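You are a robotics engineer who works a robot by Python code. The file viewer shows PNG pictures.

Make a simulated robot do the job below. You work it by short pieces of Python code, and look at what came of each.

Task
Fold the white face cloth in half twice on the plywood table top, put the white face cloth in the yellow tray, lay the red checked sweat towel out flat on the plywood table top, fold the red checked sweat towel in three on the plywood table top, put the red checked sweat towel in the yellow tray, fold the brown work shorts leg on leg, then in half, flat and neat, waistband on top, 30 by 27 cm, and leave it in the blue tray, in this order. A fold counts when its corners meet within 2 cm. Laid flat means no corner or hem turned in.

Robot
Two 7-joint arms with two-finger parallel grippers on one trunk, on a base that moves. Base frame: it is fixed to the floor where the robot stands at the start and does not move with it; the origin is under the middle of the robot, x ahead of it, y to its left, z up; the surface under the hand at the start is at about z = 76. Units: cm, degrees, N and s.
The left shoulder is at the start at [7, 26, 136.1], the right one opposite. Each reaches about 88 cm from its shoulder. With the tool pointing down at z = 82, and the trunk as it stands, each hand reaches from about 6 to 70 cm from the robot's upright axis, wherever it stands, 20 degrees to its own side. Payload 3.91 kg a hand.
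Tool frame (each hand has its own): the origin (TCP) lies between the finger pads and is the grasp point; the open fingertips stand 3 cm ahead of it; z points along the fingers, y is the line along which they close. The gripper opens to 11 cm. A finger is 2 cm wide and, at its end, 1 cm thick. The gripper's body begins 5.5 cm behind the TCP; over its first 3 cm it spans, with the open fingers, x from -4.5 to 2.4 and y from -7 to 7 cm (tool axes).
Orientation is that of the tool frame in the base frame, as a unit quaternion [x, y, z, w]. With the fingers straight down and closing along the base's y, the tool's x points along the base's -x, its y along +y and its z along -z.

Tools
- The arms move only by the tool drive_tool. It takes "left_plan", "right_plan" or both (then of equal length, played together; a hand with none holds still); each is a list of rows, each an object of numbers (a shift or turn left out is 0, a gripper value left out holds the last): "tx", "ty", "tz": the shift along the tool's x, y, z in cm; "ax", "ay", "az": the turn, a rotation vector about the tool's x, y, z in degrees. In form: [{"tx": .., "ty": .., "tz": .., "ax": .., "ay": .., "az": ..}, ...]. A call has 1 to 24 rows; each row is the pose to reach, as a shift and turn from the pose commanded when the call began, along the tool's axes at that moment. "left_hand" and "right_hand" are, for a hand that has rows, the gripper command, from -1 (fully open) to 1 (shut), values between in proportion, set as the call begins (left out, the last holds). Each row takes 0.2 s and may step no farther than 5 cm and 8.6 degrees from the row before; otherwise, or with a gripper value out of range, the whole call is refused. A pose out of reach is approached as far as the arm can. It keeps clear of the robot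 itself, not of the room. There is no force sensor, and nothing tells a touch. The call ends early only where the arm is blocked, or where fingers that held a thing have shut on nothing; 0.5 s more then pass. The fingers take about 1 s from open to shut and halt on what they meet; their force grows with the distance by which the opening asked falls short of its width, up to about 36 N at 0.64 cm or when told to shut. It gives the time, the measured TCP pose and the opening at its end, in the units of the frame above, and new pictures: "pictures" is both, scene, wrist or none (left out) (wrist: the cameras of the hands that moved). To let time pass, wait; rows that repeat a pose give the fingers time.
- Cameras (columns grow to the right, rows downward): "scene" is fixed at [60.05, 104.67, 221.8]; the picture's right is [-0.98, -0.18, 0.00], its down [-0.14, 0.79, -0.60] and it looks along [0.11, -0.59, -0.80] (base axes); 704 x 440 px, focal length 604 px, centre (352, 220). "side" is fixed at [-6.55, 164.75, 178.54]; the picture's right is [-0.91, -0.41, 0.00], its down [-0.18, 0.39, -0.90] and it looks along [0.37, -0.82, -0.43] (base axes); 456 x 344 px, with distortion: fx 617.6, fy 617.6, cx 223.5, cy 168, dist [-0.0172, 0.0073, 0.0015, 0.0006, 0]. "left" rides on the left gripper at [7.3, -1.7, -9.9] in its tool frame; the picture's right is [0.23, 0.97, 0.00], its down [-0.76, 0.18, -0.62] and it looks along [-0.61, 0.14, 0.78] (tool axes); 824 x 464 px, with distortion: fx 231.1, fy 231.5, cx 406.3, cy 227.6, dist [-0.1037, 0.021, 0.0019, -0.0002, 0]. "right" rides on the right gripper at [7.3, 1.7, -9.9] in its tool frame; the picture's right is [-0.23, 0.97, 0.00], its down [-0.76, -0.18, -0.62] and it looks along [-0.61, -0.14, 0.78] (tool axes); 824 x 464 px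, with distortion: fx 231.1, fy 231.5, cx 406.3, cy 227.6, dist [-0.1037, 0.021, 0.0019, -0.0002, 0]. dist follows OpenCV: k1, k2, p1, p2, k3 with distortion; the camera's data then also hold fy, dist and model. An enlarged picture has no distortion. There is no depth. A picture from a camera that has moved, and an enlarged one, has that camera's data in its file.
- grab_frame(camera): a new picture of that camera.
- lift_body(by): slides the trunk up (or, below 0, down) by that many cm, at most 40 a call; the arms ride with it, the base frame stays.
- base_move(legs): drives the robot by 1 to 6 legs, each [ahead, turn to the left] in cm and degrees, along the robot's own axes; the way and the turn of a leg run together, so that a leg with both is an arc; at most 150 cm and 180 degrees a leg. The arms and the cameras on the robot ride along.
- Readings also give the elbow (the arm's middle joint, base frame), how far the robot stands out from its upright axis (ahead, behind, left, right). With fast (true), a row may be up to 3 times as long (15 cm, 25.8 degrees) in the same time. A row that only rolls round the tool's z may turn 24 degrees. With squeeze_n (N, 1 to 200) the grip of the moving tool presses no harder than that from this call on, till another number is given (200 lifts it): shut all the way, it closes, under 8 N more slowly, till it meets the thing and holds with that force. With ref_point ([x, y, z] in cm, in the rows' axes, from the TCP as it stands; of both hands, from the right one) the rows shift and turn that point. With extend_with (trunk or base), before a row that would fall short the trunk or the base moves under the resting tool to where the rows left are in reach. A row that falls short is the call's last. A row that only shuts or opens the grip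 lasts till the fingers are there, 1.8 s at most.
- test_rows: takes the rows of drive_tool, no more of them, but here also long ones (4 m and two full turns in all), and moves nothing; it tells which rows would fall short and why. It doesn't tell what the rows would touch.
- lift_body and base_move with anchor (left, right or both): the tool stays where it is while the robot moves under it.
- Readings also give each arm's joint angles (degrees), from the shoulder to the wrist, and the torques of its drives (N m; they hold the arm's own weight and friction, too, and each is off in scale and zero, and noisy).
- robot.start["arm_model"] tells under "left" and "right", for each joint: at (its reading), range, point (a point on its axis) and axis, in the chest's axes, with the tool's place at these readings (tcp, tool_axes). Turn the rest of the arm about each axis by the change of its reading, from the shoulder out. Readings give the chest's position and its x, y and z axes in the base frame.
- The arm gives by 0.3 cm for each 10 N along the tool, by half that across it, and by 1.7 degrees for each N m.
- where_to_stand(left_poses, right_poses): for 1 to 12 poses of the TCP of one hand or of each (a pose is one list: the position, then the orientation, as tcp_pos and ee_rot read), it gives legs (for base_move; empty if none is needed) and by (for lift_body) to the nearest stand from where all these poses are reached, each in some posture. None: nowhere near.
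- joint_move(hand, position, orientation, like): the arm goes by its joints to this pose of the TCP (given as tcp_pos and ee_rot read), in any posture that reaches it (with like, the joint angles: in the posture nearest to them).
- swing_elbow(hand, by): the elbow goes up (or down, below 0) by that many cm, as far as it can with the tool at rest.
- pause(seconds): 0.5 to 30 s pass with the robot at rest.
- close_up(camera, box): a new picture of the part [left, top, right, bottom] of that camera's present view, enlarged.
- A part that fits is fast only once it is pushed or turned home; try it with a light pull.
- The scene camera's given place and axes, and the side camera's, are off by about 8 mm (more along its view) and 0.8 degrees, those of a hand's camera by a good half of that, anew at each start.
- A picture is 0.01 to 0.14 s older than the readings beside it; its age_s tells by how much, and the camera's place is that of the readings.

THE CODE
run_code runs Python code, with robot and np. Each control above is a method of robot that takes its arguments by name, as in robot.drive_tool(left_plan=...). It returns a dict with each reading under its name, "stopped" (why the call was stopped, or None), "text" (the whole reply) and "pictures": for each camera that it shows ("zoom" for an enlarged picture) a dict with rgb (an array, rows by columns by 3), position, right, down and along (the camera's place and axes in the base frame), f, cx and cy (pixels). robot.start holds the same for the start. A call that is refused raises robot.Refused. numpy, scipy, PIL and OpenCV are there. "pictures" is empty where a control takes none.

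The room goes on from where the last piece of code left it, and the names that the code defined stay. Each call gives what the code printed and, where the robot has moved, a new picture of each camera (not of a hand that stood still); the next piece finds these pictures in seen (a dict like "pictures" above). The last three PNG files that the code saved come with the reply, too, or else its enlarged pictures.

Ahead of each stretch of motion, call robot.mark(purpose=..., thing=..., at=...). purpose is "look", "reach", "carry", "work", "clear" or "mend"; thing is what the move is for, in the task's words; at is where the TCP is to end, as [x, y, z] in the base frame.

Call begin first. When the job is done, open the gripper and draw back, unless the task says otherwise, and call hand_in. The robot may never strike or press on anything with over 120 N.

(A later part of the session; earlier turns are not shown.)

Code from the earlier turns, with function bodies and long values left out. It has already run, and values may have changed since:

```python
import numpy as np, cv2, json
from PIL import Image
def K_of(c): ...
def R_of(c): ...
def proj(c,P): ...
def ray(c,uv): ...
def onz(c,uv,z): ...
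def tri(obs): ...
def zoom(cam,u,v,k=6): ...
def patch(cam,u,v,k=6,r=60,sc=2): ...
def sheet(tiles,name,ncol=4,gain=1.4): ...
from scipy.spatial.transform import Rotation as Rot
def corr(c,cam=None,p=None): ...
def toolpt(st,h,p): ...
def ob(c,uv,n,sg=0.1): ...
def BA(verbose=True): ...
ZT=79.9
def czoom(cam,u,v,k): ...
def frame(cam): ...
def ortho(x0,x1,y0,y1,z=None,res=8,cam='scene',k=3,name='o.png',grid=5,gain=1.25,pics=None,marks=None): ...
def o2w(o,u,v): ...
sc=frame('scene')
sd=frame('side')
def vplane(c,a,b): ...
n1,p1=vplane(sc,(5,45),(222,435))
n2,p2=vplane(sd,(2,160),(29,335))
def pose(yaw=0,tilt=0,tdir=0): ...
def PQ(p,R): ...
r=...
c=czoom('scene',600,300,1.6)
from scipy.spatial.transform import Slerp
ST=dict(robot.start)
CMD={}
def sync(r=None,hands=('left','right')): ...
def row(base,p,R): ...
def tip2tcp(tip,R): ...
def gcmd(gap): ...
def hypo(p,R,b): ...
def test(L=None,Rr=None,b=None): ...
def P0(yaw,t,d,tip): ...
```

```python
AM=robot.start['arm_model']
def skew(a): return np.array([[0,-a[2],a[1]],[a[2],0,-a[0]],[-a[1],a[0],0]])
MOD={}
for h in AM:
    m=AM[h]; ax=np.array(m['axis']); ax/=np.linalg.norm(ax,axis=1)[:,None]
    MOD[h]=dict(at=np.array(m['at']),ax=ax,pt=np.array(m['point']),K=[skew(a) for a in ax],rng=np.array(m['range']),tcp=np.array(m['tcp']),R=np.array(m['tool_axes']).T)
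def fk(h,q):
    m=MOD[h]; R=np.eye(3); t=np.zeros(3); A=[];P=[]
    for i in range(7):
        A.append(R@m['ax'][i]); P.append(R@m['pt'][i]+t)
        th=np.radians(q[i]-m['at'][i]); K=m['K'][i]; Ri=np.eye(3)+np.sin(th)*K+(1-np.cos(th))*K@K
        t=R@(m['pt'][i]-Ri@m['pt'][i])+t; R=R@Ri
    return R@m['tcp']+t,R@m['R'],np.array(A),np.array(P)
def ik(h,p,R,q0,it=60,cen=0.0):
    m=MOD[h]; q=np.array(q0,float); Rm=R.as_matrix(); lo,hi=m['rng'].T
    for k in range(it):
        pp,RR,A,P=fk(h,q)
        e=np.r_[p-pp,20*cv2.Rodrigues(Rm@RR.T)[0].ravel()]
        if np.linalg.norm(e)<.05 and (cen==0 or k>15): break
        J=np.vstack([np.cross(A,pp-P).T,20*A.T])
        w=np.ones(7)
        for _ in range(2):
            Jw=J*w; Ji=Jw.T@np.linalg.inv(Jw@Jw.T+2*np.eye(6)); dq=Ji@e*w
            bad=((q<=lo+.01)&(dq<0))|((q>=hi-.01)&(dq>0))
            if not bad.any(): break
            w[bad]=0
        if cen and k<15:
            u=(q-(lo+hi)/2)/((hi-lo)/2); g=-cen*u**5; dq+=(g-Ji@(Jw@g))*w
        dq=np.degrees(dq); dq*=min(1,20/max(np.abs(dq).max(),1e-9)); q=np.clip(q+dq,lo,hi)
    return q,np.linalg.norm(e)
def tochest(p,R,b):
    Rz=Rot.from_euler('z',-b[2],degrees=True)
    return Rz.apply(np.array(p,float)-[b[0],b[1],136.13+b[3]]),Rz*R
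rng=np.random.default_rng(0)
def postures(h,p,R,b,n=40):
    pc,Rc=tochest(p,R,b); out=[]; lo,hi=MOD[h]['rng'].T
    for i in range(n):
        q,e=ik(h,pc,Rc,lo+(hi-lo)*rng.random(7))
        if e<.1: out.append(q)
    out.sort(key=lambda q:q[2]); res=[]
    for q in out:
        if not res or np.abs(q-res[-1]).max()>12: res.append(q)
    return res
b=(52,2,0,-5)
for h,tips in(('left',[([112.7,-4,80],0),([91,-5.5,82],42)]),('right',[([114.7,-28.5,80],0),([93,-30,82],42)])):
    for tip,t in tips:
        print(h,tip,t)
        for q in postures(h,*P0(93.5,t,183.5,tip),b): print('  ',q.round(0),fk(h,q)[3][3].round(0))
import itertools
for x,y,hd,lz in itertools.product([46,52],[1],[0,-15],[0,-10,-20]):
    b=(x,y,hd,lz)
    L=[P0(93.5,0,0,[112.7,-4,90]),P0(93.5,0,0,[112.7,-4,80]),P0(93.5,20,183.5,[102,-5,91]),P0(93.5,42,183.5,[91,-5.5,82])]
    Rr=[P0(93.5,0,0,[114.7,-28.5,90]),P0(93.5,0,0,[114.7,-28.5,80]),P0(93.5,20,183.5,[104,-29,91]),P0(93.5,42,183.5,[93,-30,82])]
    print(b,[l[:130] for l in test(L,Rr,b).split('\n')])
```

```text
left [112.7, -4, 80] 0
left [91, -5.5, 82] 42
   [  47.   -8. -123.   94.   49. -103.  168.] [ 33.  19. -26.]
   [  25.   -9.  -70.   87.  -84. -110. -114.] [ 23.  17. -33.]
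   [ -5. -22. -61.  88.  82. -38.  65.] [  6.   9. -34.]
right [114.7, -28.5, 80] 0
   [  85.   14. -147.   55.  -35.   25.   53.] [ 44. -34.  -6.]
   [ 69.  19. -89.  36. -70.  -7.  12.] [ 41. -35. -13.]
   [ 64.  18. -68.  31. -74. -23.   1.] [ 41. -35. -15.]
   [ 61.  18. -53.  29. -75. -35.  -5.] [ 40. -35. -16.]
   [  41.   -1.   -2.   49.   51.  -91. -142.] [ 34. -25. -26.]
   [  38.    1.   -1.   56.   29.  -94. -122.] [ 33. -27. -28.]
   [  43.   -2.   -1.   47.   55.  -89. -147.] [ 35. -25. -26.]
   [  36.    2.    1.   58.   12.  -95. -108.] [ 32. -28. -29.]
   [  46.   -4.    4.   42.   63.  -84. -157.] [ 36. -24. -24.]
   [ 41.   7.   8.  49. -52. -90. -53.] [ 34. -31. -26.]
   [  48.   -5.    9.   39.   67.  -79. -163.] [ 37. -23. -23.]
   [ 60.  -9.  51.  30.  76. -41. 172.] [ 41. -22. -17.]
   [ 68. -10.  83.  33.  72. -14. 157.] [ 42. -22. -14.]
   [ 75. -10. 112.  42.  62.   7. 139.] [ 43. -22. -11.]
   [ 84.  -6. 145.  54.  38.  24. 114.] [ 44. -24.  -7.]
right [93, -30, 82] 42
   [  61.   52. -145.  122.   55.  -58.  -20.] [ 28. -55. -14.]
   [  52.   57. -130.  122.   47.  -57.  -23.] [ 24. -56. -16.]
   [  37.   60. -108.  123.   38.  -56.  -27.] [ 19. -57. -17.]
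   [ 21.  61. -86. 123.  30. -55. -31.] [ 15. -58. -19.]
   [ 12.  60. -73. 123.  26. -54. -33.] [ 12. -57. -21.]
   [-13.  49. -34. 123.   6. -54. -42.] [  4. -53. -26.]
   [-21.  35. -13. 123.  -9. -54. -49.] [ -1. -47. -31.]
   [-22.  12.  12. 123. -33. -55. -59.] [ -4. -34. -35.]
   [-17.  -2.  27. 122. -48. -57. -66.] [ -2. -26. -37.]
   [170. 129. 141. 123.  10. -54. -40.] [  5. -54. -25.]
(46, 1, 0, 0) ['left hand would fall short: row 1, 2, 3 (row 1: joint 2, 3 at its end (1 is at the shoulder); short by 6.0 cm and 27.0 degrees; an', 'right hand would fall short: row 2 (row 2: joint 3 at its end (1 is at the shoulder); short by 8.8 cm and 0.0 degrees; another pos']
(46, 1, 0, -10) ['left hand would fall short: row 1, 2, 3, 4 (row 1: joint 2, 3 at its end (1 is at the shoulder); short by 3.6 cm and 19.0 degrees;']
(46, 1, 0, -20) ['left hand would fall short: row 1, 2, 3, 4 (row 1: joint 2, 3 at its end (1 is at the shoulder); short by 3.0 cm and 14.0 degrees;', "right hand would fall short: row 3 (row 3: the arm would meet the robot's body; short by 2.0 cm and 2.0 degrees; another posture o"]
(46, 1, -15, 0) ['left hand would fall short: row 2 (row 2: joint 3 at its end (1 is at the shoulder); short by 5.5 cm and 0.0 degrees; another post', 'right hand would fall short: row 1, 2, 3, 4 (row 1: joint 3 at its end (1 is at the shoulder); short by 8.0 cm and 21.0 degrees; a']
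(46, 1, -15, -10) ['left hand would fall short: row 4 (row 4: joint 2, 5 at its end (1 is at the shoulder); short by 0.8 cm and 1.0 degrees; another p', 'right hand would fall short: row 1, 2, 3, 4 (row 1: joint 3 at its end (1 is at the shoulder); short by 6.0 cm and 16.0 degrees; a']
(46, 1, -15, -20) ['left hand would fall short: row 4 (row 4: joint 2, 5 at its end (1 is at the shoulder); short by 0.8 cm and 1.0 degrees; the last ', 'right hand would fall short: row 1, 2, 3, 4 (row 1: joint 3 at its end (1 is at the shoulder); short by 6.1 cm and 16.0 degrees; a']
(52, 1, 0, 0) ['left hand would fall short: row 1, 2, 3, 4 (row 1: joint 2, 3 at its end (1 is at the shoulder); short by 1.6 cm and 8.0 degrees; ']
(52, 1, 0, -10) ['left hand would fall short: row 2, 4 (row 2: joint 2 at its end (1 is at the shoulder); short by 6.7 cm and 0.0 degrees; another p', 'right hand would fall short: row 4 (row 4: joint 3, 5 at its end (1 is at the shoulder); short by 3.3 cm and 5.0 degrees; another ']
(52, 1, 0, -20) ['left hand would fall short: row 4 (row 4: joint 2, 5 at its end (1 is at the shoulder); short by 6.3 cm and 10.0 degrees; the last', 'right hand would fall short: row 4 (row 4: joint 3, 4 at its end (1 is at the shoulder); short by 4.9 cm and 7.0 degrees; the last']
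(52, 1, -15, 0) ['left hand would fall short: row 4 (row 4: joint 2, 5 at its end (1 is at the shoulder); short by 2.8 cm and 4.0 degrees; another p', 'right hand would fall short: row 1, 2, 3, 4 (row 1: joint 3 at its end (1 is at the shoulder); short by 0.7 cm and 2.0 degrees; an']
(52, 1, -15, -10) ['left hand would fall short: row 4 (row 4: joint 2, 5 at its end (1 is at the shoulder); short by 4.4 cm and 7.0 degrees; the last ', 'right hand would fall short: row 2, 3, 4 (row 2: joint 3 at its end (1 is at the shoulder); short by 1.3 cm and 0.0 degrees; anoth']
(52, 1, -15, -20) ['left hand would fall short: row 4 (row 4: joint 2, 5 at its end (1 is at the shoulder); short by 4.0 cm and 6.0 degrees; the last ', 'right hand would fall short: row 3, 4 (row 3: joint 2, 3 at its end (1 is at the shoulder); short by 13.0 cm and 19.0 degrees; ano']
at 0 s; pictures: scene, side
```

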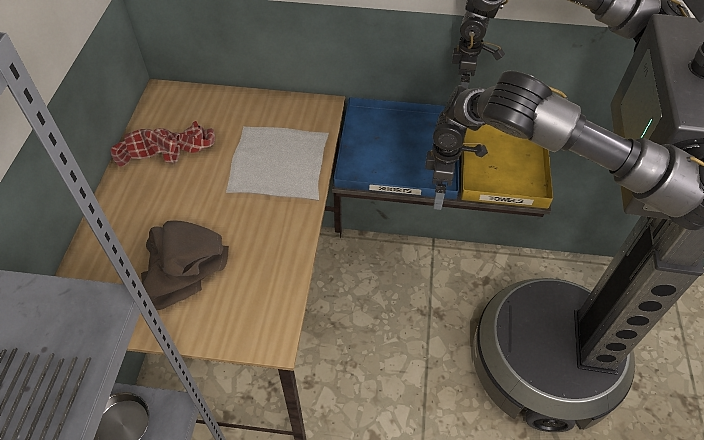

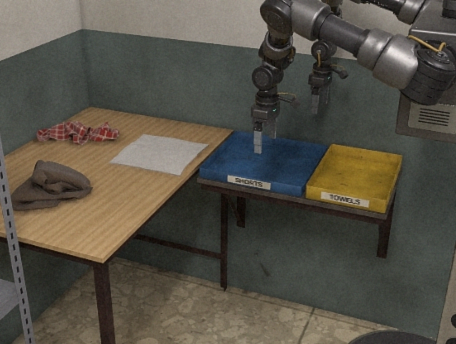

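```python
def sweep(h,q0,q1,n=11):
    for t in np.linspace(0,1,n):
        q=np.array(q0)*(1-t)+np.array(q1)*t; p,R,A,P=fk(h,q)
        print(round(t,1),'tcp',(p+[0,0,136.1]).round(0),'elbow',(P[3]+[0,0,136.1]).round(0),'wrist',(P[5]+[0,0,136.1]).round(0),'z',R[:,2].round(1))
for h,tip,yaw in(('right',[55,-22,95],0),('right',[55,-22,95],90),('left',[55,8,95],90),('left',[55,8,95],-90)):
    print(h,tip,yaw)
    for q in postures(h,*P0(yaw,0,0,tip),(0,0,0,0),60): print('  ',q.round(0),fk(h,q)[3][3].round(0))
sweep('right',MOD['right']['at'],[36,2,1,58,12,-95,-108])
sweep('right',MOD['right']['at'],[85,14,-140,65,-35,25,53])
```

```text
right [55, -22, 95] 0
   [  89.   25. -114.   87.  -66.    0.  153.] [ 42. -39.  -2.]
   [ 80.  27. -97.  85. -78.  -7. 147.] [ 42. -40.  -6.]
right [55, -22, 95] 90
   [ 103.   15. -145.   92.  -38.   11.   76.] [ 44. -34.   6.]
   [ 78.  27. -93.  84. -80.  -9.  56.] [ 41. -40.  -7.]
left [55, 8, 95] 90
   [ 103.   -5. -147.   84.  -33.   18.  -88.] [44. 21.  6.]
   [  99.   -0. -136.   82.  -45.   14.  -95.] [45. 24.  4.]
   [  87.    7. -110.   77.  -69.    1. -109.] [45. 27. -3.]
   [  80.    8.  -96.   74.  -80.   -8. -114.] [44. 28. -7.]
left [55, 8, 95] -90
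   [ 103.   -5. -147.   84.  -33.   18.   92.] [44. 21.  6.]
   [  97.    1. -131.   82.  -50.   12.   82.] [45. 25.  2.]
   [  89.    6. -114.   78.  -66.    4.   73.] [45. 27. -2.]
   [ 80.   8. -97.  74. -79.  -7.  66.] [44. 28. -7.]
0.0 tcp [ 49. -40. 102.] elbow [ 43. -27. 148.] wrist [ 49. -40. 121.] z [ 0.  0. -1.]
0.1 tcp [ 50. -54. 103.] elbow [ 44. -28. 143.] wrist [ 48. -48. 121.] z [ 0.1 -0.3 -0.9]
0.2 tcp [ 51. -65. 107.] elbow [ 45. -28. 139.] wrist [ 47. -54. 122.] z [ 0.2 -0.6 -0.8]
0.3 tcp [ 54. -71. 114.] elbow [ 45. -29. 135.] wrist [ 47. -58. 125.] z [ 0.4 -0.7 -0.6]
0.4 tcp [ 59. -73. 120.] elbow [ 44. -29. 130.] wrist [ 49. -59. 128.] z [ 0.5 -0.7 -0.4]
0.5 tcp [ 66. -70. 124.] elbow [ 44. -29. 126.] wrist [ 52. -58. 130.] z [ 0.7 -0.6 -0.3]
0.6 tcp [ 72. -63. 123.] elbow [ 42. -29. 122.] wrist [ 56. -55. 130.] z [ 0.8 -0.4 -0.4]
0.7 tcp [ 76. -54. 118.] elbow [ 40. -29. 118.] wrist [ 60. -50. 128.] z [ 0.8 -0.2 -0.5]
0.8 tcp [ 76. -45. 109.] elbow [ 38. -28. 114.] wrist [ 63. -44. 123.] z [ 0.7 -0.  -0.7]
0.9 tcp [ 71. -36.  98.] elbow [ 35. -28. 111.] wrist [ 64. -37. 116.] z [ 0.4  0.1 -0.9]
1.0 tcp [ 62. -30.  87.] elbow [ 32. -27. 107.] wrist [ 63. -30. 106.] z [-0.  0. -1.]
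0.0 tcp [ 49. -40. 102.] elbow [ 43. -27. 148.] wrist [ 49. -40. 121.] z [ 0.  0. -1.]
0.1 tcp [ 44. -65. 115.] elbow [ 43. -29. 147.] wrist [ 46. -54. 130.] z [-0.1 -0.5 -0.8]
0.2 tcp [ 37. -78. 138.] elbow [ 43. -30. 147.] wrist [ 42. -61. 145.] z [-0.3 -0.9 -0.4]
0.3 tcp [ 32. -75. 164.] elbow [ 43. -31. 146.] wrist [ 40. -58. 160.] z [-0.4 -0.9  0.2]
0.4 tcp [ 32. -58. 185.] elbow [ 43. -31. 146.] wrist [ 41. -48. 172.] z [-0.4 -0.6  0.7]
0.5 tcp [ 38. -32. 193.] elbow [ 44. -30. 145.] wrist [ 45. -32. 176.] z [-0.3 -0.   0.9]
0.6 tcp [ 48.  -6. 185.] elbow [ 44. -30. 143.] wrist [ 51. -17. 170.] z [-0.2  0.6  0.8]
0.7 tcp [ 58.  11. 163.] elbow [ 45. -30. 140.] wrist [ 58.  -7. 156.] z [0.  0.9 0.4]
0.8 tcp [ 63.  14. 133.] elbow [ 45. -30. 137.] wrist [ 62.  -5. 137.] z [ 0.1  1.  -0.2]
0.9 tcp [ 63.   2. 105.] elbow [ 44. -31. 133.] wrist [ 62. -11. 119.] z [ 0.   0.7 -0.7]
1.0 tcp [ 58. -21.  88.] elbow [ 44. -33. 131.] wrist [ 60. -24. 107.] z [-0.1  0.2 -1. ]
at 0 s; pictures: none, as the robot has not moved
```

```python
def wallY(x): return -51.5+(x-86.7)*0.041   # wall plane, y
def boxd(P,lo,hi): return np.linalg.norm(np.maximum(0,np.maximum(lo-P,P-hi)),axis=1)
def armpts(h,q):
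    p,R,A,P=fk(h,q)
    pts=[P[2]+(P[3]-P[2])*t for t in(.5,.75,1)]+[P[3]+(P[4]-P[3])*t for t in(.33,.66,1)]+[P[5],P[6],p-R[:,2]*7]
    return np.array(pts),p,R
def toworld(P,b): return Rot.from_euler('z',b[2],degrees=True).apply(P)+[b[0],b[1],136.13+b[3]]
SEED={'left':[100,5,-135,85,-40,10,0],'right':[100,15,-135,85,-40,10,0]}
def evalpath(h,W,b,q0=None):
    q=np.array(SEED[h] if q0 is None else q0,float); lo,hi=MOD[h]['rng'].T; out=[]
    for i,(p,R) in enumerate(W):
        pc,Rc=tochest(p,R,b); q,e=ik(h,pc,Rc,q,cen=.15)
        pts,_,_=armpts(h,q); w=toworld(pts,b)
        out.append(dict(q=q.copy(),e=e,m=np.minimum(q-lo,hi-q).min(),wall=(w[:,1]-wallY(w[:,0])).min(),body=boxd(pts,np.array([-20,-17,-18]),np.array([13.5,17,20])).min(),el=w[2]))
    return out
def score(o): return (round(max(x['e'] for x in o),1),round(min(x['m'] for x in o)),round(min(x['wall'] for x in o)),round(min(x['body'] for x in o)))
T=30
L=[P0(93.5,0,0,[112.7,-4,90]),P0(93.5,0,0,[112.7,-4,80]),P0(93.5,T/2,183.5,[102,-5,91]),P0(93.5,T,183.5,[91,-5.5,82])]
Rr=[P0(93.5,0,0,[114.7,-28.5,90]),P0(93.5,0,0,[114.7,-28.5,80]),P0(93.5,T/2,183.5,[104,-29,91]),P0(93.5,T,183.5,[93,-30,82])]
for x,y,hd,lz in itertools.product([48,54,60],[0],[-10,-20,-30],[0,-8,-16]):
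    b=(x,y,hd,lz); print(b,score(evalpath('left',L,b)),score(evalpath('right',Rr,b)))
```

```text
(48, 0, -10, 0) (np.float64(7.9), 0, 40, 14) (np.float64(16.2), 0, 8, 16)
(48, 0, -10, -8) (np.float64(0.0), 0, 42, 16) (np.float64(18.2), 0, 12, 17)
(48, 0, -10, -16) (np.float64(0.0), 0, 43, 16) (np.float64(0.7), 0, -2, 18)
(48, 0, -20, 0) (np.float64(0.0), 3, 41, 17) (np.float64(13.7), 0, 13, 14)
(48, 0, -20, -8) (np.float64(0.0), 4, 41, 17) (np.float64(15.6), 0, 15, 15)
(48, 0, -20, -16) (np.float64(0.0), 0, 42, 17) (np.float64(17.5), 0, 22, 15)
(48, 0, -30, 0) (np.float64(0.0), 2, 40, 18) (np.float64(12.7), 0, 16, 12)
(48, 0, -30, -8) (np.float64(0.0), 3, 41, 18) (np.float64(10.6), 0, 1, 16)
(48, 0, -30, -16) (np.float64(0.0), 0, 42, 16) (np.float64(6.8), 0, 0, 16)
(54, 0, -10, 0) (np.float64(0.0), 0, 41, 14) (np.float64(0.4), 0, -3, 16)
(54, 0, -10, -8) (np.float64(0.6), 0, 42, 14) (np.float64(0.0), 17, -4, 19)
(54, 0, -10, -16) (np.float64(1.1), 0, 43, 13) (np.float64(0.0), 8, -3, 21)
(54, 0, -20, 0) (np.float64(0.0), 0, 41, 15) (np.float64(17.9), 0, 22, 11)
(54, 0, -20, -8) (np.float64(0.1), 0, 41, 13) (np.float64(1.9), 0, -3, 17)
(54, 0, -20, -16) (np.float64(0.4), 0, 42, 12) (np.float64(0.0), 2, -3, 17)
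(54, 0, -30, 0) (np.float64(0.0), 0, 41, 15) (np.float64(14.7), 0, 15, 12)
(54, 0, -30, -8) (np.float64(0.0), 0, 40, 12) (np.float64(4.4), 0, -1, 15)
(54, 0, -30, -16) (np.float64(0.0), 0, 39, 10) (np.float64(3.0), 0, -1, 16)
(60, 0, -10, 0) (np.float64(1.7), 0, 42, 13) (np.float64(0.0), 19, -5, 20)
(60, 0, -10, -8) (np.float64(3.3), 0, 43, 11) (np.float64(0.0), 11, -6, 19)
(60, 0, -10, -16) (np.float64(3.8), 0, 44, 10) (np.float64(0.5), 0, 0, 17)
(60, 0, -20, 0) (np.float64(1.5), 0, 41, 13) (np.float64(0.0), 6, -4, 15)
(60, 0, -20, -8) (np.float64(2.8), 0, 42, 10) (np.float64(0.0), 17, -5, 18)
(60, 0, -20, -16) (np.float64(3.2), 0, 43, 10) (np.float64(0.0), 5, -2, 18)
(60, 0, -30, 0) (np.float64(1.2), 0, 41, 13) (np.float64(2.7), 0, -2, 14)
(60, 0, -30, -8) (np.float64(2.4), 0, 39, 9) (np.float64(0.7), 0, -3, 15)
(60, 0, -30, -16) (np.float64(2.7), 0, 38, 9) (np.float64(0.0), 1, -3, 16)
at 0 s; pictures: none, as the robot has not moved
```

```python
SEED={'left':[105,-5,-139,88,-38,15,-90],'right':[105,-5,140,95,38,10,85]}
def score(o): return (round(float(max(x['e'] for x in o)),1),round(min(x['m'] for x in o)),round(min(x['wall'] for x in o)),round(min(x['body'] for x in o)))
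def search(L,Rr,xs,ys,hs,ls,n=8):
    res=[]
    for b in itertools.product(xs,ys,hs,ls):
        a=score(evalpath('left',L,b)) if L else (0,99,99,99); c=score(evalpath('right',Rr,b)) if Rr else (0,99,99,99)
        res.append((max(a[0],c[0]),-min(a[1],c[1]),b,a,c))
    res.sort(key=lambda r:r[:2])
    for r in res[:n]: print(r[2:])
    return res
res=search(L,Rr,[44,48,52,56],[0,-3],[0,-5,-10,-15],[0,-8,-16])
for r in res[:8]: print(r[2],[l[:130] for l in test(L,Rr,r[2]).split('\n')])
print('near to far')
L2=[P0(93.5,0,0,[89,-5.5,90]),P0(93.5,0,0,[89,-5.5,80]),P0(93.5,T/2,3.5,[101,-5,91]),P0(93.5,T,3.5,[111,-4,82])]
R2=[P0(93.5,0,0,[91,-30,90]),P0(93.5,0,0,[91,-30,80]),P0(93.5,T/2,3.5,[103,-29,91]),P0(93.5,T,3.5,[113,-28.5,82])]
res=search(L2,R2,[52,56,60,64],[0,-3],[0,-5,-10,-15],[0,-8,-16])
for r in res[:8]: print(r[2],[l[:130] for l in test(L2,R2,r[2]).split('\n')])
```

```text
((48, 0, -5, -16), (0.0, 1, 43, 16), (0.2, 0, 19, 14))
((52, -3, 0, -8), (0.0, 0, 42, 15), (0.3, 0, 19, 15))
((48, -3, 0, -16), (0.4, 0, 43, 16), (0.0, 0, 19, 14))
((56, -3, 0, 0), (0.0, 0, 41, 13), (0.4, 0, 20, 15))
((52, -3, 0, -16), (0.5, 0, 43, 14), (0.4, 0, 17, 14))
((56, 0, -5, 0), (0.2, 0, 41, 13), (0.5, 0, 20, 16))
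((52, 0, -5, -8), (0.1, 0, 42, 15), (0.6, 0, 19, 16))
((52, 0, -5, -16), (0.6, 0, 43, 14), (0.7, 0, 18, 14))
(48, 0, -5, -16) ["right hand would fall short: row 3, 4 (row 3: the arm would meet the robot's body; short by 5.7 cm and 6.0 degrees; another postur"]
(52, -3, 0, -8) ["right hand would fall short: row 3 (row 3: the arm would meet the robot's body; short by 1.0 cm and 1.0 degrees; another posture o"]
(48, -3, 0, -16) ['left hand would fall short: row 2 (row 2: joint 2, 3 at its end (1 is at the shoulder); short by 1.3 cm and 0.0 degrees; another p', "right hand would fall short: row 3, 4 (row 3: the arm would meet the robot's body; short by 5.9 cm and 6.0 degrees; another postur"]
(56, -3, 0, 0) ['right hand would fall short: row 3, 4 (row 3: joint 2, 3 at its end (1 is at the shoulder); short by 1.0 cm and 1.0 degrees; anoth']
(52, -3, 0, -16) ['left hand would fall short: row 4 (row 4: joint 2, 5 at its end (1 is at the shoulder); short by 0.5 cm and 1.0 degrees; the last ', "right hand would fall short: row 3, 4 (row 3: the arm would meet the robot's body; short by 7.9 cm and 8.0 degrees; another postur"]
(56, 0, -5, 0) ["left hand would fall short: row 4 (row 4: the arm would meet the robot's body; short by 1.1 cm and 1.0 degrees; another posture of", 'right hand would fall short: row 3, 4 (row 3: joint 2, 3 at its end (1 is at the shoulder); short by 2.0 cm and 2.0 degrees; anoth']
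(52, 0, -5, -8) ['right hand would fall short: row 3, 4 (row 3: joint 2, 3 at its end (1 is at the shoulder); short by 2.0 cm and 2.0 degrees; anoth']
(52, 0, -5, -16) ['left hand would fall short: row 4 (row 4: joint 2, 5 at its end (1 is at the shoulder); short by 0.7 cm and 1.0 degrees; the last ', "right hand would fall short: row 3, 4 (row 3: the arm would meet the robot's body; short by 7.9 cm and 8.0 degrees; another postur"]
near to far
((64, 0, -5, 0), (0.6, 0, 44, 13), (0.6, 0, 17, 16))
((60, 0, -5, -16), (0.0, 6, 45, 16), (0.7, 0, 16, 13))
((64, 0, -5, -8), (0.0, 3, 44, 12), (1.0, 0, 19, 15))
((64, -3, 0, 0), (1.4, 0, 44, 13), (0.4, 0, 18, 15))
((60, -3, 0, -8), (1.4, 0, 44, 15), (1.5, 0, 17, 15))
((60, 0, -5, -8), (0.6, 0, 44, 16), (1.6, 0, 16, 16))
((64, 0, 0, -8), (0.1, 0, 44, 12), (1.8, 0, 19, 16))
((60, 0, 0, -16), (0.6, 0, 45, 15), (1.9, 0, 15, 14))
(64, 0, -5, 0) ['left hand would fall short: row 4 (row 4: joint 3 at its end (1 is at the shoulder); short by 0.9 cm and 1.0 degrees; the last pos', 'right hand would fall short: row 3, 4 (row 3: joint 2, 3 at its end (1 is at the shoulder); short by 12.6 cm and 13.0 degrees; ano']
(60, 0, -5, -16) ["right hand would fall short: row 1, 2, 3, 4 (row 1: the arm would meet the robot's body; short by 2.3 cm and 10.0 degrees; the las"]
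(64, 0, -5, -8) ['right hand would fall short: row 1, 3, 4 (row 1: joint 3, 4 at its end (1 is at the shoulder); short by 0.8 cm and 3.0 degrees; an']
(64, -3, 0, 0) ['left hand would fall short: row 4 (row 4: joint 2, 3 at its end (1 is at the shoulder); short by 1.8 cm and 2.0 degrees; the last ', 'right hand would fall short: row 2, 3 (row 2: joint 2, 3 at its end (1 is at the shoulder); short by 3.8 cm and 0.0 degrees; anoth']
(60, -3, 0, -8) ['left hand would fall short: row 4 (row 4: joint 2, 3 at its end (1 is at the shoulder); short by 1.9 cm and 2.0 degrees; the last ', 'right hand would fall short: row 3 (row 3: joint 2, 3 at its end (1 is at the shoulder); short by 16.8 cm and 17.0 degrees; anothe']
(60, 0, -5, -8) ['left hand would fall short: row 4 (row 4: joint 3 at its end (1 is at the shoulder); short by 0.9 cm and 1.0 degrees; the last pos', 'right hand would fall short: row 3, 4 (row 3: joint 2, 3 at its end (1 is at the shoulder); short by 15.8 cm and 16.0 degrees; ano']
(64, 0, 0, -8) ['right hand would fall short: row 1 (row 1: joint 3, 4 at its end (1 is at the shoulder); short by 3.0 cm and 11.0 degrees; another']
(60, 0, 0, -16) ['left hand would fall short: row 4 (row 4: joint 2, 3 at its end (1 is at the shoulder); short by 0.8 cm and 1.0 degrees; the last ', 'right hand would fall short: row 1, 2 (row 1: joint 3, 4 at its end (1 is at the shoulder); short by 2.7 cm and 11.0 degrees; anot']
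at 0 s; pictures: scene, side
```

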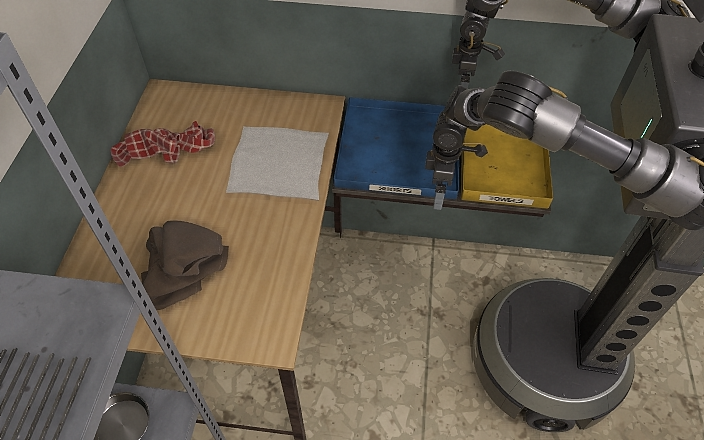

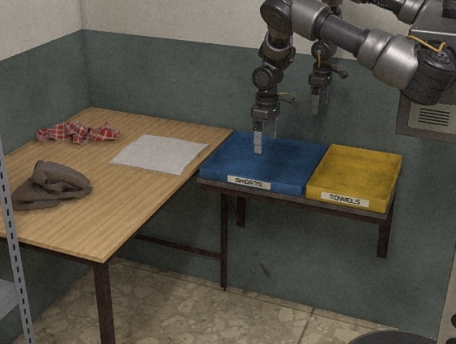

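```python
def manifold(h,pc,Rc,n=50):
    lo,hi=MOD[h]['rng'].T; old=MOD[h]['rng'].copy(); MOD[h]['rng'][6]=[-720,720]; out=[]
    for i in range(n):
        q0=lo+(hi-lo)*rng.random(7); q0[0]=rng.uniform(0,110); q0[1]=rng.uniform(-20,50); q0[6]=rng.uniform(-180,180)
        q,e=ik(h,pc,Rc,q0,it=30)
        if e<.1 and q[1]<90:
            pts,_,_=armpts(h,q)
            if boxd(pts,np.array([-20,-17,-18]),np.array([13.5,17,20])).min()>7: out.append(q)
    MOD[h]['rng'][:]=old
    return np.array(out)
def runs(v,g=30):
    v=np.sort(v); o=[]
    for x in v:
        if o and x-o[-1][1]<g: o[-1][1]=x
        else: o.append([x,x])
    return ' '.join('%d..%d'%(a,b) for a,b in o)
import time; t0=time.time()
for lz,zt,tl in[(6,80,0),(6,92,0),(6,92,20),(-4,80,0)]:
    print('lift',lz,'tip z',zt,'tilt',tl)
    for x in(25,35,45,55):
        line=[]
        for y in(5,-10,-25,-40):
            Q=manifold('right',*tochest(*P0(90,tl,180,[x,y,zt]),(0,0,0,lz)),n=40)
            line.append('%-34s'%(runs(Q[:,2]) if len(Q) else '-'))
        print(x,'|'.join(line))
print(time.time()-t0)
```

```text
lift 6 tip z 80 tilt 0
25 -140..-49                         |-147..-81 -49..-17                |-146..-138 -89..-84 -38..22       |-146..-106 6..56 92..147          
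35 -143..-138 -105..-43              |-147..-13                         |-147..19                          |-146..-42 -8..44 85..147          
45 -147..-44                         |-147..-146 -110..-17              |-147..-53 -20..6 139..147         |-147..-45 14..24 58..85 120..147  
55 -                                 |-147..8                           |-147..-83 -37..94 128..137        |-147..-60 -7..41 78..147          
lift 6 tip z 92 tilt 0
25 -128..-110 -77..-56               |-147..-22                         |-147..-64 -16..-1                 |-147..-90 -59..47 114..147        
35 -138..-56                         |-143..-99 -50..-12                |-146..-87 -25..2                  |-147..-51 7..46 98..147           
45 -138..-126 -89..-89               |-147..-88 -47..-13                |-108..-78 -25..13                 |-146..-137 -90..-57 -7..46 87..147
55 -135..-64 -31..-21                |-147..-89 -41..-40 -10..11        |-147..-146 -113..-70 -16..31 136..147|-146..-108 -77..-53 -11..42 75..147
lift 6 tip z 92 tilt 20
25 -130..-49                         |-120..-95 -55..-17                |-147..-4                          |-147..-47 12..24 129..147         
35 -128..-54                         |-147..-110 -80..-6                |-147..-8                          |-147..-108 -61..33 115..145       
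45 -139..-46                         |-146..-5                          |-146..-137 -104..-20 22..22       |-146..47 90..146                  
55 -123..-94 -57..-45                |-142..-142 -107..-91 -57..-20     |-147..7                           |-146..59 122..147                 
lift -4 tip z 80 tilt 0
25 -130..-54                         |-146..-87 -53..-52                |-147..-80 -38..-1                 |-146..-145 -113..-78 -43..14 112..147
35 -140..-53                         |-147..-98 -50..-12                |-147..-82 -48..14                 |-147..-82 -48..-45 -10..0 42..42 96..104 143..147
45 -147..-84                         |-147..-18                         |-147..-74 -37..-22 15..15         |-147..-118 -86..-51 -12..-6 27..147
55 -119..-115 -82..-67 -31..-23      |-147..-122 -91..-63 -31..1        |-147..-63 -29..26 132..135        |-147..-98 -44..-44 -5..32 69..147 
14.006236791610718
at 0 s; pictures: none, as the robot has not moved
```

```python
def dense(W,ds=3,da=6):
    out=[W[0]]
    for (p0,R0),(p1,R1) in zip(W[:-1],W[1:]):
        rv=(R0.inv()*R1).as_rotvec(); n=int(max(1,np.ceil(max(np.linalg.norm(p1-p0)/ds,np.degrees(np.linalg.norm(rv))/da))))
        out+=[(p0+(p1-p0)*(i/n),R0*Rot.from_rotvec(rv*i/n)) for i in range(1,n+1)]
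    return out
def evalpath(h,W,b,q0=None,cen=0.0):
    q=np.array(SEED[h] if q0 is None else q0,float); lo,hi=MOD[h]['rng'].T; out=[]
    for i,(p,R) in enumerate(dense(W)):
        pc,Rc=tochest(p,R,b); q,e=ik(h,pc,Rc,q,cen=cen)
        pts,_,_=armpts(h,q); w=toworld(pts,b)
        out.append(dict(q=q.copy(),e=e,m=np.minimum(q-lo,hi-q).min(),wall=(w[:,1]-wallY(w[:,0])).min(),body=boxd(pts,np.array([-20,-17,-18]),np.array([13.5,17,20])).min(),el=w[2],low=w[:6,2].min()))
    return out
SEED={'left':[30,-5,-25,65,0,-95,-100],'right':[30,0,-10,65,0,-95,-100]}
L=[P0(273.5,0,0,[112.7,-4,88]),P0(273.5,0,0,[112.7,-4,80]),P0(273.5,T/2,183.5,[102,-5,91]),P0(273.5,T,183.5,[91,-5.5,82]),P0(273.5,T,183.5,[86,-5.5,90])]
Rr=[P0(93.5,0,0,[114.7,-28.5,88]),P0(93.5,0,0,[114.7,-28.5,80]),P0(93.5,T/2,183.5,[104,-29,91]),P0(93.5,T,183.5,[93,-30,82]),P0(93.5,T,183.5,[88,-30,90])]
res=search(L,Rr,[54,58,62],[1],[-10,-15,-20,-25],[6,0,-6],n=12)
b=res[0][2]
for h,W in(('left',L),('right',Rr)):
    for o in evalpath(h,W,b)[::2]: print(h,o['q'].round(0),o['el'].round(0))
```

```text
((58, 1, -10, 6), (0.0, 2, 46, 6), (0.0, 0, 18, 5))
((62, 1, -10, 6), (0.0, 0, 46, 6), (0.0, 0, 18, 4))
((62, 1, -15, 6), (0.0, 0, 46, 6), (0.0, 0, 18, 4))
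((62, 1, -20, 6), (0.4, 0, 46, 8), (0.0, 1, 19, 5))
((62, 1, -25, 6), (0.9, 0, 46, 9), (1.0, 0, 20, 5))
((54, 1, -10, 0), (0.1, 0, 46, 7), (1.2, 0, 18, 5))
((58, 1, -10, 0), (1.2, 0, 46, 7), (0.0, 0, 3, 5))
((58, 1, -15, 0), (1.8, 0, 46, 7), (1.4, 0, 2, 5))
((58, 1, -20, 6), (0.0, 0, 46, 8), (2.3, 0, 21, 5))
((62, 1, -10, 0), (2.3, 0, 46, 6), (0.0, 0, 6, 5))
((58, 1, -20, 0), (2.4, 0, 46, 8), (1.1, 0, 19, 4))
((58, 1, -25, 0), (2.9, 0, 46, 10), (1.2, 0, 21, 4))
left [ 28. -13. -26.  64.  23. -94. -71.] [ 87.  13. 111.]
left [ 28. -15. -21.  51.  20. -83. -71.] [ 87.  11. 112.]
left [ 24. -14. -25.  56.  23. -82. -71.] [ 85.  12. 110.]
left [ 19.  -8. -40.  75.  32. -90. -68.] [ 82.  16. 108.]
left [ 20.  -1. -57.  88.  39. -97. -59.] [ 83.  20. 107.]
left [ 23.   5. -74.  95.  43. -98. -46.] [ 85.  23. 108.]
left [ 26.   6. -93.  93.  46. -93. -31.] [ 86.  23. 108.]
left [  29.    2. -112.   87.   51.  -92.  -18.] [ 86.  21. 108.]
left [  38.   -1. -124.   96.   56. -103.  -10.] [ 90.  19. 111.]
left [  44.   -5. -131.  105.   55. -113.   -1.] [ 93.  16. 114.]
right [ 33.  -4.  -6.  58.   2. -92. -98.] [ 84. -27. 112.]
right [ 35.  -4.  -6.  45.   2. -80. -98.] [ 85. -27. 113.]
right [ 29.  -4.  -6.  53.   2. -80. -99.] [ 82. -27. 111.]
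right [  19.   -3.   -5.   77.    2.  -88. -100.] [ 75. -26. 107.]
right [  11.   -3.   -3.   94.    1.  -93. -101.] [ 71. -26. 106.]
right [   2.   -4.    0.  104.    0.  -89. -105.] [ 65. -24. 105.]
right [  -8.  -11.   11.  107.   -6.  -76. -112.] [ 60. -19. 105.]
right [ -13.  -20.   28.  105.  -24.  -62. -115.] [ 57. -14. 106.]
right [ -14.  -23.   35.  115.  -40.  -68. -105.] [ 57. -12. 107.]
right [-12. -20.  43. 124. -81. -70. -67.] [ 57. -14. 106.]
at 0 s; pictures: none, as the robot has not moved
```

```python
def test(L=None,Rr=None,b=None,pre=None):
    kw={}
    for h,W in(('left',L),('right',Rr)):
        if W: kw[h+'_plan']=[row(CMD[h],*(hypo(p,R,b) if b else (p,R))) for p,R in W]
    return robot.test_rows(**kw)['text']
for b in itertools.product([56,60],[2],[-10,-20],[6,0]):
    LL=[P0(100+b[2],0,0,[108,-4,100]),P0(190,0,0,[110,-4,94])]+L
    print(b,test(LL,None,b)[:200])
from scipy.optimize import minimize
def seginfo(h,qa,qb,b,n=13):
    T_=np.linspace(0,1,n); A=[armpts(h,qa*(1-t)+qb*t) for t in T_]
    tp=np.array([a[1] for a in A]); d=tp[-1]-tp[0]; tt=np.clip((tp-tp[0])@d/(d@d+1e-9),0,1)
    dev=np.linalg.norm(tp-tp[0]-tt[:,None]*d,axis=1).max(); sink=min(tp[0,2],tp[-1,2])-tp[:,2].min()
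    pts=np.vstack([np.vstack([a[0],a[1]]) for a in A]); w=toworld(pts,b)
    return dict(dev=dev,sink=sink,wall=(w[:,1]-wallY(w[:,0])).min(),ymax=w[:,1].max(),zmin=w[:,2].min(),xmax=w[:,0].max(),body=boxd(pts,np.array([-20,-17,-18]),np.array([13.5,17,20])).min(),L=np.linalg.norm(np.diff(tp,axis=0),axis=1).sum())
b=(58,2,-10,4)
qf,e=ik('right',*tochest(*P0(93.5,0,0,[113,-28.5,91]),b),SEED['right']); print(qf,e)
q0=MOD['right']['at']
def cost(qm):
    c=0
    for I in(seginfo('right',q0,qm,b),seginfo('right',qm,qf,b)):
        c+=I['L']*.05+max(0,I['dev']-16)**2+max(0,I['sink']-3)**2+max(0,12-I['wall'])**2+max(0,I['ymax']+17)**2+max(0,9-I['body'])**2
    return c
for st in([80,-10,70,20,40,-20,60],[90,-10,110,20,40,0,100]):
    so=minimize(cost,st,method='Powell',bounds=[(a+3,c-3) for a,c in MOD['right']['rng']],options=dict(maxfev=900))
    print(so.x,so.fun); print({k:round(v,1) for k,v in seginfo('right',q0,so.x,b).items()}); print({k:round(v,1) for k,v in seginfo('right',so.x,qf,b).items()})
```

```text
(56, 2, -10, 6) left hand would fall short: row 2, 3, 4, 5, 6, 7 (row 2: joint 3, 7 at its end (1 is at the shoulder); short by 4.1 cm and 161.0 degrees; another posture of the arm reaches the last pose; with extend_
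(56, 2, -10, 0) left hand would fall short: row 2, 3, 4, 5, 6, 7 (row 2: joint 3, 7 at its end (1 is at the shoulder); short by 3.9 cm and 157.0 degrees; the last pose is in reach with the trunk moved by 5.0 cm; with
(56, 2, -20, 6) left hand would fall short: row 2, 3, 4, 5, 6, 7 (row 2: joint 3, 7 at its end (1 is at the shoulder); short by 4.0 cm and 157.0 degrees; another posture of the arm reaches the last pose; with extend_
(56, 2, -20, 0) left hand would fall short: row 2, 3, 4, 5, 6, 7 (row 2: joint 3, 7 at its end (1 is at the shoulder); short by 3.9 cm and 154.0 degrees; the last pose is in reach with the trunk moved by 5.0 cm; with
(60, 2, -10, 6) left hand would fall short: row 2, 3, 4, 5, 6, 7 (row 2: joint 3, 7 at its end (1 is at the shoulder); short by 3.9 cm and 155.0 degrees; another posture of the arm reaches the last pose; with extend_
(60, 2, -10, 0) left hand would fall short: row 2, 3, 4, 5, 6, 7 (row 2: joint 3, 7 at its end (1 is at the shoulder); short by 3.8 cm and 152.0 degrees; the last pose is in reach with the trunk moved by 5.0 cm; with
(60, 2, -20, 6) left hand would fall short: row 2, 3, 4, 5, 6, 7 (row 2: joint 3, 7 at its end (1 is at the shoulder); short by 3.9 cm and 152.0 degrees; another posture of the arm reaches the last pose; with extend_
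(60, 2, -20, 0) left hand would fall short: row 2, 3, 4, 5, 6, 7 (row 2: joint 3, 7 at its end (1 is at the shoulder); short by 3.8 cm and 149.0 degrees; no clear posture reaches the last pose from here; it does with
[  30.39   -2.95   -5.74   72.36    1.74 -102.88  -98.74] 0.005835596542262251
[   4.82  -17.28   98.43   63.66   81.    -82.9  -169.  ] 130.44787128262197
{'dev': np.float64(16.5), 'sink': np.float64(0.9), 'wall': np.float64(3.2), 'ymax': np.float64(-16.8), 'zmin': np.float64(68.9), 'xmax': np.float64(98.8), 'body': np.float64(6.6), 'L': np.float64(75.1)}
{'dev': np.float64(15.4), 'sink': np.float64(1.2), 'wall': np.float64(6.2), 'ymax': np.float64(-16.8), 'zmin': np.float64(68.6), 'xmax': np.float64(113.0), 'body': np.float64(6.7), 'L': np.float64(73.3)}
[  60.25  -16.61  125.46   21.93   44.5     6.64 -169.  ] 150.05868141431205
{'dev': np.float64(13.0), 'sink': np.float64(0.0), 'wall': np.float64(2.7), 'ymax': np.float64(-15.8), 'zmin': np.float64(80.6), 'xmax': np.float64(118.0), 'body': np.float64(14.2), 'L': np.float64(53.1)}
{'dev': np.float64(19.2), 'sink': np.float64(2.9), 'wall': np.float64(5.4), 'ymax': np.float64(-15.8), 'zmin': np.float64(77.6), 'xmax': np.float64(120.3), 'body': np.float64(10.7), 'L': np.float64(55.8)}
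at 0 s; pictures: scene, side
```

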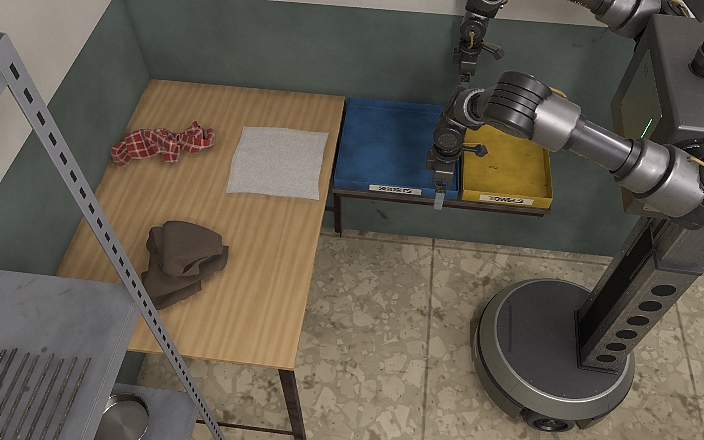

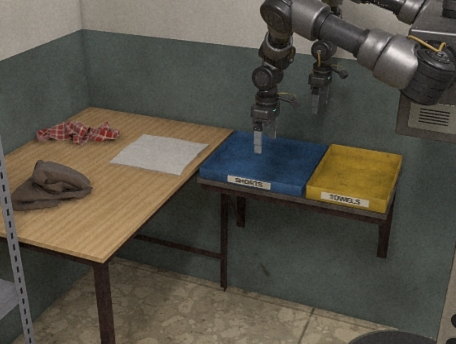

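```python
def rows_of(base,W):
    out=[]; prev=np.zeros(3)
    for p,R in W:
        r=row(base,p,R); a=np.array([r['ax'],r['ay'],r['az']]); n=np.linalg.norm(a)
        if n>1e-6:
            c=[a+a/n*360*k for k in(-1,0,1)]; a=min(c,key=lambda v:np.linalg.norm(v-prev))
        prev=a; r['ax'],r['ay'],r['az']=map(float,a); out.append(r)
    return out
def test(L=None,Rr=None,b=None):
    kw={}
    for h,W in(('left',L),('right',Rr)):
        if W: kw[h+'_plan']=rows_of(CMD[h],[hypo(p,R,b) if b else (p,R) for p,R in W])
    return robot.test_rows(**kw)['text']
for b in itertools.product([56,60],[3],[-10,-20],[6,0]):
    LL=[P0(100+b[2],0,0,[108,-4,100]),P0(190,0,0,[110,-4,94])]+L
    L9=[P0(93.5,0,0,[112.7,-4,88]),P0(93.5,0,0,[112.7,-4,80]),P0(93.5,T/2,183.5,[102,-5,91]),P0(93.5,T,183.5,[91,-5.5,82]),P0(93.5,T,183.5,[86,-5.5,90])]
    print(b,test(LL,None,b)[:150],'\n    ',test(L9,None,b)[:150])
sweep('left',MOD['left']['at'],[30,-8,-26,72,20,-103,-71],6)
```

```text
(56, 3, -10, 6) left hand would fall short: row 7 (row 7: the arm would meet the robot's body; short by 7.8 cm and 0.0 degrees; another posture of the arm reaches the 
     left hand would fall short: row 2, 5 (row 2: joint 3 at its end (1 is at the shoulder); short by 2.1 cm and 0.0 degrees; another posture of the arm re
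(56, 3, -10, 0) left hand would fall short: row 6, 7 (row 6: the arm would meet the robot's body; short by 1.7 cm and 2.0 degrees; the last pose is in reach with the  
     left hand would fall short: row 4, 5 (row 4: joint 2, 5 at its end (1 is at the shoulder); short by 1.2 cm and 1.0 degrees; the last pose is in reach 
(56, 3, -20, 6) left hand would fall short: row 7 (row 7: the arm would meet the robot's body; short by 6.8 cm and 0.0 degrees; another posture of the arm reaches the 
     left hand would fall short: row 5 (row 5: the arm would meet the robot's body; short by 6.8 cm and 0.0 degrees; another posture of the arm reaches the
(56, 3, -20, 0) left hand would fall short: row 7 (row 7: joint 2, 5 at its end (1 is at the shoulder); short by 9.3 cm and 0.0 degrees; the last pose is in reach wit 
     left hand would fall short: row 5 (row 5: joint 2, 5 at its end (1 is at the shoulder); short by 9.3 cm and 0.0 degrees; the last pose is in reach wit
(60, 3, -10, 6) left hand would fall short: row 6, 7 (row 6: the arm would meet the robot's body; short by 2.5 cm and 8.0 degrees; another posture of the arm reaches  
     left hand would fall short: row 4, 5 (row 4: the arm would meet the robot's body; short by 2.3 cm and 2.0 degrees; another posture of the arm reaches 
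(60, 3, -10, 0) left hand would fall short: row 6, 7 (row 6: the arm would meet the robot's body; short by 4.8 cm and 17.0 degrees; the last pose is in reach with the 
     left hand would fall short: row 4, 5 (row 4: joint 2, 5 at its end (1 is at the shoulder); short by 4.8 cm and 5.0 degrees; the last pose is in reach 
(60, 3, -20, 6) left hand would fall short: row 6, 7 (row 6: the arm would meet the robot's body; short by 1.4 cm and 1.0 degrees; another posture of the arm reaches  
     left hand would fall short: row 4, 5 (row 4: the arm would meet the robot's body; short by 1.2 cm and 1.0 degrees; another posture of the arm reaches 
(60, 3, -20, 0) left hand would fall short: row 6, 7 (row 6: the arm would meet the robot's body; short by 3.0 cm and 9.0 degrees; no clear posture reaches the last p 
     left hand would fall short: row 4, 5 (row 4: the arm would meet the robot's body; short by 3.0 cm and 3.0 degrees; no clear posture reaches the last p
0.0 tcp [ 53.   4. 105.] elbow [ 43.  20. 147.] wrist [ 53.   4. 124.] z [ 0.  0. -1.]
0.2 tcp [ 49. -18. 106.] elbow [ 44.  19. 138.] wrist [ 47.  -7. 121.] z [ 0.1 -0.6 -0.8]
0.4 tcp [ 53. -28. 117.] elbow [ 43.  18. 128.] wrist [ 45. -12. 124.] z [ 0.4 -0.8 -0.4]
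0.6 tcp [ 64. -21. 120.] elbow [ 40.  18. 120.] wrist [ 49. -11. 126.] z [ 0.8 -0.5 -0.3]
0.8 tcp [ 68.  -5. 108.] elbow [ 35.  19. 112.] wrist [ 55.  -4. 121.] z [ 0.7 -0.1 -0.7]
1.0 tcp [57.  8. 90.] elbow [ 28.  19. 105.] wrist [ 56.   8. 109.] z [ 0.  0. -1.]
at 0 s; pictures: scene, side
```

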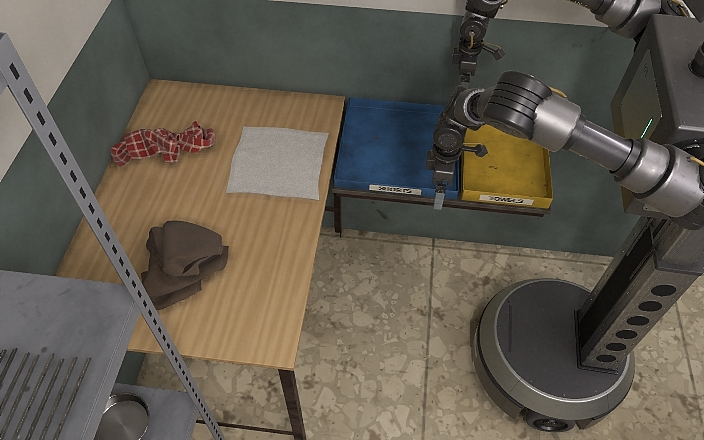

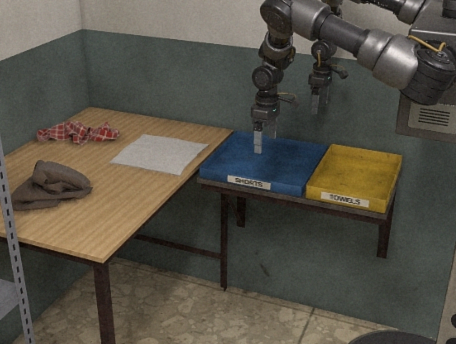

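```python
def mk(T,dl,dr):
    L=[P0(93.5,0,0,[112.7,-4,88]),P0(93.5,0,0,[112.7,-4,80]),P0(93.5,T*.3,183.5+dl,[109,-4,88]),P0(93.5,T*.6,183.5+dl,[102,-5,91]),P0(93.5,T,183.5+dl,[91,-5.5,82]),P0(93.5,T,183.5+dl,[87,-5.5,89])]
    Rr=[P0(93.5,0,0,[114.7,-28.5,88]),P0(93.5,0,0,[114.7,-28.5,80]),P0(93.5,T*.3,183.5+dr,[111,-28.5,88]),P0(93.5,T*.6,183.5+dr,[104,-29,91]),P0(93.5,T,183.5+dr,[93,-30,82]),P0(93.5,T,183.5+dr,[89,-30,89])]
    return L,Rr
import re
def brief(t):
    return ' | '.join((l[0]+':'+re.sub(r'\(1 is at the shoulder\)','',l.split('short: ')[1]).split('degrees')[0]) if 'short: ' in l else l[:40] for l in t.split('\n'))
for b in itertools.product([49,52,55],[1],[-4,-7],[0,-5,-10]):
    print(b,brief(test(*mk(28,-10,15),b)))
```

```text
(49, 1, -4, 0) l:row 1, 2 (row 1: joint 2, 3 at its end ; short by 2.0 cm and 10.0  | r:row 2 (row 2: joint 3 at its end ; short by 5.5 cm and 0.0 
(49, 1, -4, -5) l:row 2 (row 2: joint 2, 3 at its end ; short by 8.1 cm and 0.0  | r:row 2 (row 2: joint 3 at its end ; short by 0.7 cm and 0.0 
(49, 1, -4, -10) l:row 2 (row 2: joint 2, 3 at its end ; short by 3.1 cm and 0.0 
(49, 1, -7, 0) l:row 1, 2 (row 1: joint 3 at its end ; short by 0.6 cm and 3.0  | r:row 1, 2 (row 1: joint 3 at its end ; short by 0.6 cm and 2.0 
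(49, 1, -7, -5) l:row 2 (row 2: joint 3 at its end ; short by 4.0 cm and 0.0  | r:row 2 (row 2: joint 3 at its end ; short by 4.1 cm and 0.0 
(49, 1, -7, -10) every row is in reach
(52, 1, -4, 0) l:row 2, 6 (row 2: joint 2, 3 at its end ; short by 5.9 cm and 0.0 
(52, 1, -4, -5) l:row 2, 6 (row 2: joint 2, 3 at its end ; short by 0.9 cm and 0.0 
(52, 1, -4, -10) l:row 6 (row 6: joint 2, 5 at its end ; short by 4.1 cm and 0.0 
(52, 1, -7, 0) l:row 2 (row 2: joint 2, 3 at its end ; short by 2.9 cm and 0.0  | r:row 2 (row 2: joint 3 at its end ; short by 1.6 cm and 0.0 
(52, 1, -7, -5) l:row 6 (row 6: joint 2, 5 at its end ; short by 2.2 cm and 1.0 
(52, 1, -7, -10) l:row 6 (row 6: joint 2, 5 at its end ; short by 3.2 cm and 1.0 
(55, 1, -4, 0) l:row 2, 6 (row 2: the arm would meet the robot's body; short by 2.0 cm and 0.0  | r:row 6 (row 6: joint 3, 5 at its end ; short by 0.8 cm and 0.0 
(55, 1, -4, -5) l:row 6 (row 6: joint 2, 5 at its end ; short by 6.7 cm and 0.0  | r:row 6 (row 6: joint 3, 5 at its end ; short by 2.1 cm and 0.0 
(55, 1, -4, -10) l:row 5, 6 (row 5: joint 2, 5 at its end ; short by 0.5 cm and 1.0  | r:row 6 (row 6: joint 3, 4, 5 at its end ; short by 2.3 cm and 0.0 
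(55, 1, -7, 0) l:row 6 (row 6: joint 2, 5 at its end ; short by 3.9 cm and 0.0 
(55, 1, -7, -5) l:row 6 (row 6: joint 2, 5 at its end ; short by 6.2 cm and 0.0 
(55, 1, -7, -10) l:row 6 (row 6: joint 2, 5 at its end ; short by 8.2 cm and 0.0  | r:row 6 (row 6: joint 3, 4 at its end ; short by 1.2 cm and 0.0
at 0 s; pictures: scene, side
```

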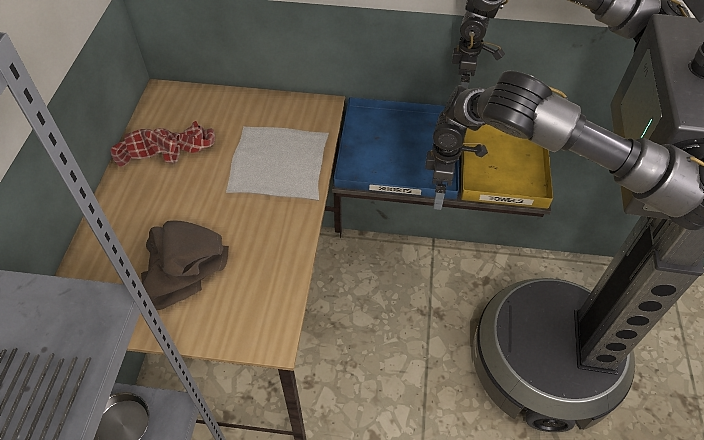

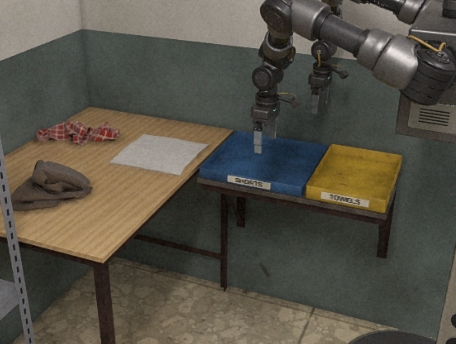

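```python
def tipof(h,r=None):
    return toolpt(r or ST,h,[0,0,3])
def show(r=None):
    r=r or ST
    for h in('left','right'):
        e=np.array(r[h+'_tcp_pos'])-CMD[h][0]; ea=np.degrees((Rot.from_quat(r[h+'_ee_rot'])*CMD[h][1].inv()).as_rotvec())
        print(h[0],'tip',tipof(h,r),'err',e,ea.round(1),'gap',r[h+'_finger_gap'],'q',np.round(r[h+'_joint angles']).astype(int),'el',r[h+'_elbow'])
    print('t',r['time'],'base',base(),'stopped',r['stopped'])
def base():
    cp=ST['chest position']; ax=ST['chest axes']
    return (round(cp[0],1),round(cp[1],1),round(float(np.degrees(np.arctan2(ax[0][1],ax[0][0]))),1),round(cp[2]-136.13,1))
def upd(r):
    global ST; ST=r; return r
def build(L=None,Rr=None,v=4.0,w=7.5,hold=0):
    Ws={h:[CMD[h]]+list(W) for h,W in(('left',L),('right',Rr)) if W}
    n=len(next(iter(Ws.values()))); assert all(len(W)==n for W in Ws.values())
    vs=np.broadcast_to(v,(n-1,))
    dur=[]
    for i in range(n-1):
        dur.append(max(1e-6,max(max(np.linalg.norm(W[i+1][0]-W[i][0])/vs[i],np.degrees((W[i][1].inv()*W[i+1][1]).magnitude())/w) for W in Ws.values())))
    tt=np.r_[0,np.cumsum(dur)]; N=max(1,int(np.ceil(tt[-1]-1e-6))); ts=np.r_[np.linspace(0,tt[-1],N+1)[1:],[tt[-1]]*hold]
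    out={}
    for h,W in Ws.items():
        Pp=np.array([x[0] for x in W]); sl=Slerp(tt,Rot.concatenate([x[1] for x in W]))
        out[h]=[(np.array([np.interp(t,tt,Pp[:,k]) for k in range(3)]),sl(min(t,tt[-1]))) for t in ts]
    return out
def go(L=None,Rr=None,v=4.0,w=7.5,hold=0,lg=None,rg=None,check=True,quiet=False,**kw):
    D=build(L,Rr,v,w,hold); N=len(next(iter(D.values())))
    if check:
        idx=np.unique(np.linspace(0,N-1,min(N,24)).round().astype(int))
        t=robot.test_rows(**{h+'_plan':rows_of(CMD[h],[W[i] for i in idx]) for h,W in D.items()})['text']
        if 'short' in t: print('NOT MOVED',N,t); raise RuntimeError('short')
    nc=int(np.ceil(N/24)); cuts=np.linspace(0,N,nc+1).round().astype(int)
    for a,b_ in zip(cuts[:-1],cuts[1:]):
        k=dict(kw)
        for h,W in D.items(): k[h+'_plan']=rows_of(CMD[h],W[a:b_])
        if a==0:
            if lg is not None: k['left_hand']=gcmd(lg)
            if rg is not None: k['right_hand']=gcmd(rg)
        r=upd(robot.drive_tool(**k))
        if r['stopped']:
            print('STOPPED',r['stopped']); sync(r,list(D)); show(); raise RuntimeError('stopped')
        for h,W in D.items(): CMD[h]=W[b_-1]
    if not quiet: show()
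    return r
def drive(legs,**k):
    r=upd(robot.base_move(legs=legs,**k)); sync(); show(); return r
def lift(by,**k):
    r=upd(robot.lift_body(by=by,**k)); sync(); show(); return r
b=(50.5,1,-7,-9)
robot.mark(purpose='reach',thing='white face cloth',at=[112.7,-4,93])
go([hypo(*P0(93.5,0,0,[111,-4,90]),b)],[hypo(*P0(93.5,0,0,[113,-28.5,90]),b)],lg=3.5,rg=3.5)
drive([[26,6],[24.7,-13]])
```

```text
l tip [60.72  2.37 98.94] err [ 0.02 -0.02 -0.06] [ 0.  -0.2  0.1] gap 3.51 q [  93   -8 -121   55  -65   20 -103] el [44.2, 18.2, 136.4]
r tip [ 65.63 -21.66  98.98] err [-0.04  0.03 -0.02] [-0.1 -0.2  0.1] gap 3.51 q [ 96 -19 133  58  56  25 124] el [43.61, -16.0, 138.2]
t 3.4 base (0.1, 0.0, 0.0, 0.1) stopped None
l tip [111.61  -3.98  98.91] err [0. 0. 0.] [0. 0. 0.] gap 3.51 q [  93   -8 -121   55  -65   20 -103] el [97.0, 13.8, 136.4]
r tip [113.64 -28.47  98.91] err [0. 0. 0.] [0. 0. 0.] gap 3.51 q [ 96 -18 133  58  56  26 124] el [92.3, -20.3, 138.2]
t 7.3 base (51.2, 1.0, -7.0, 0.1) stopped None
at 7 s; pictures: scene, right, left, side
```

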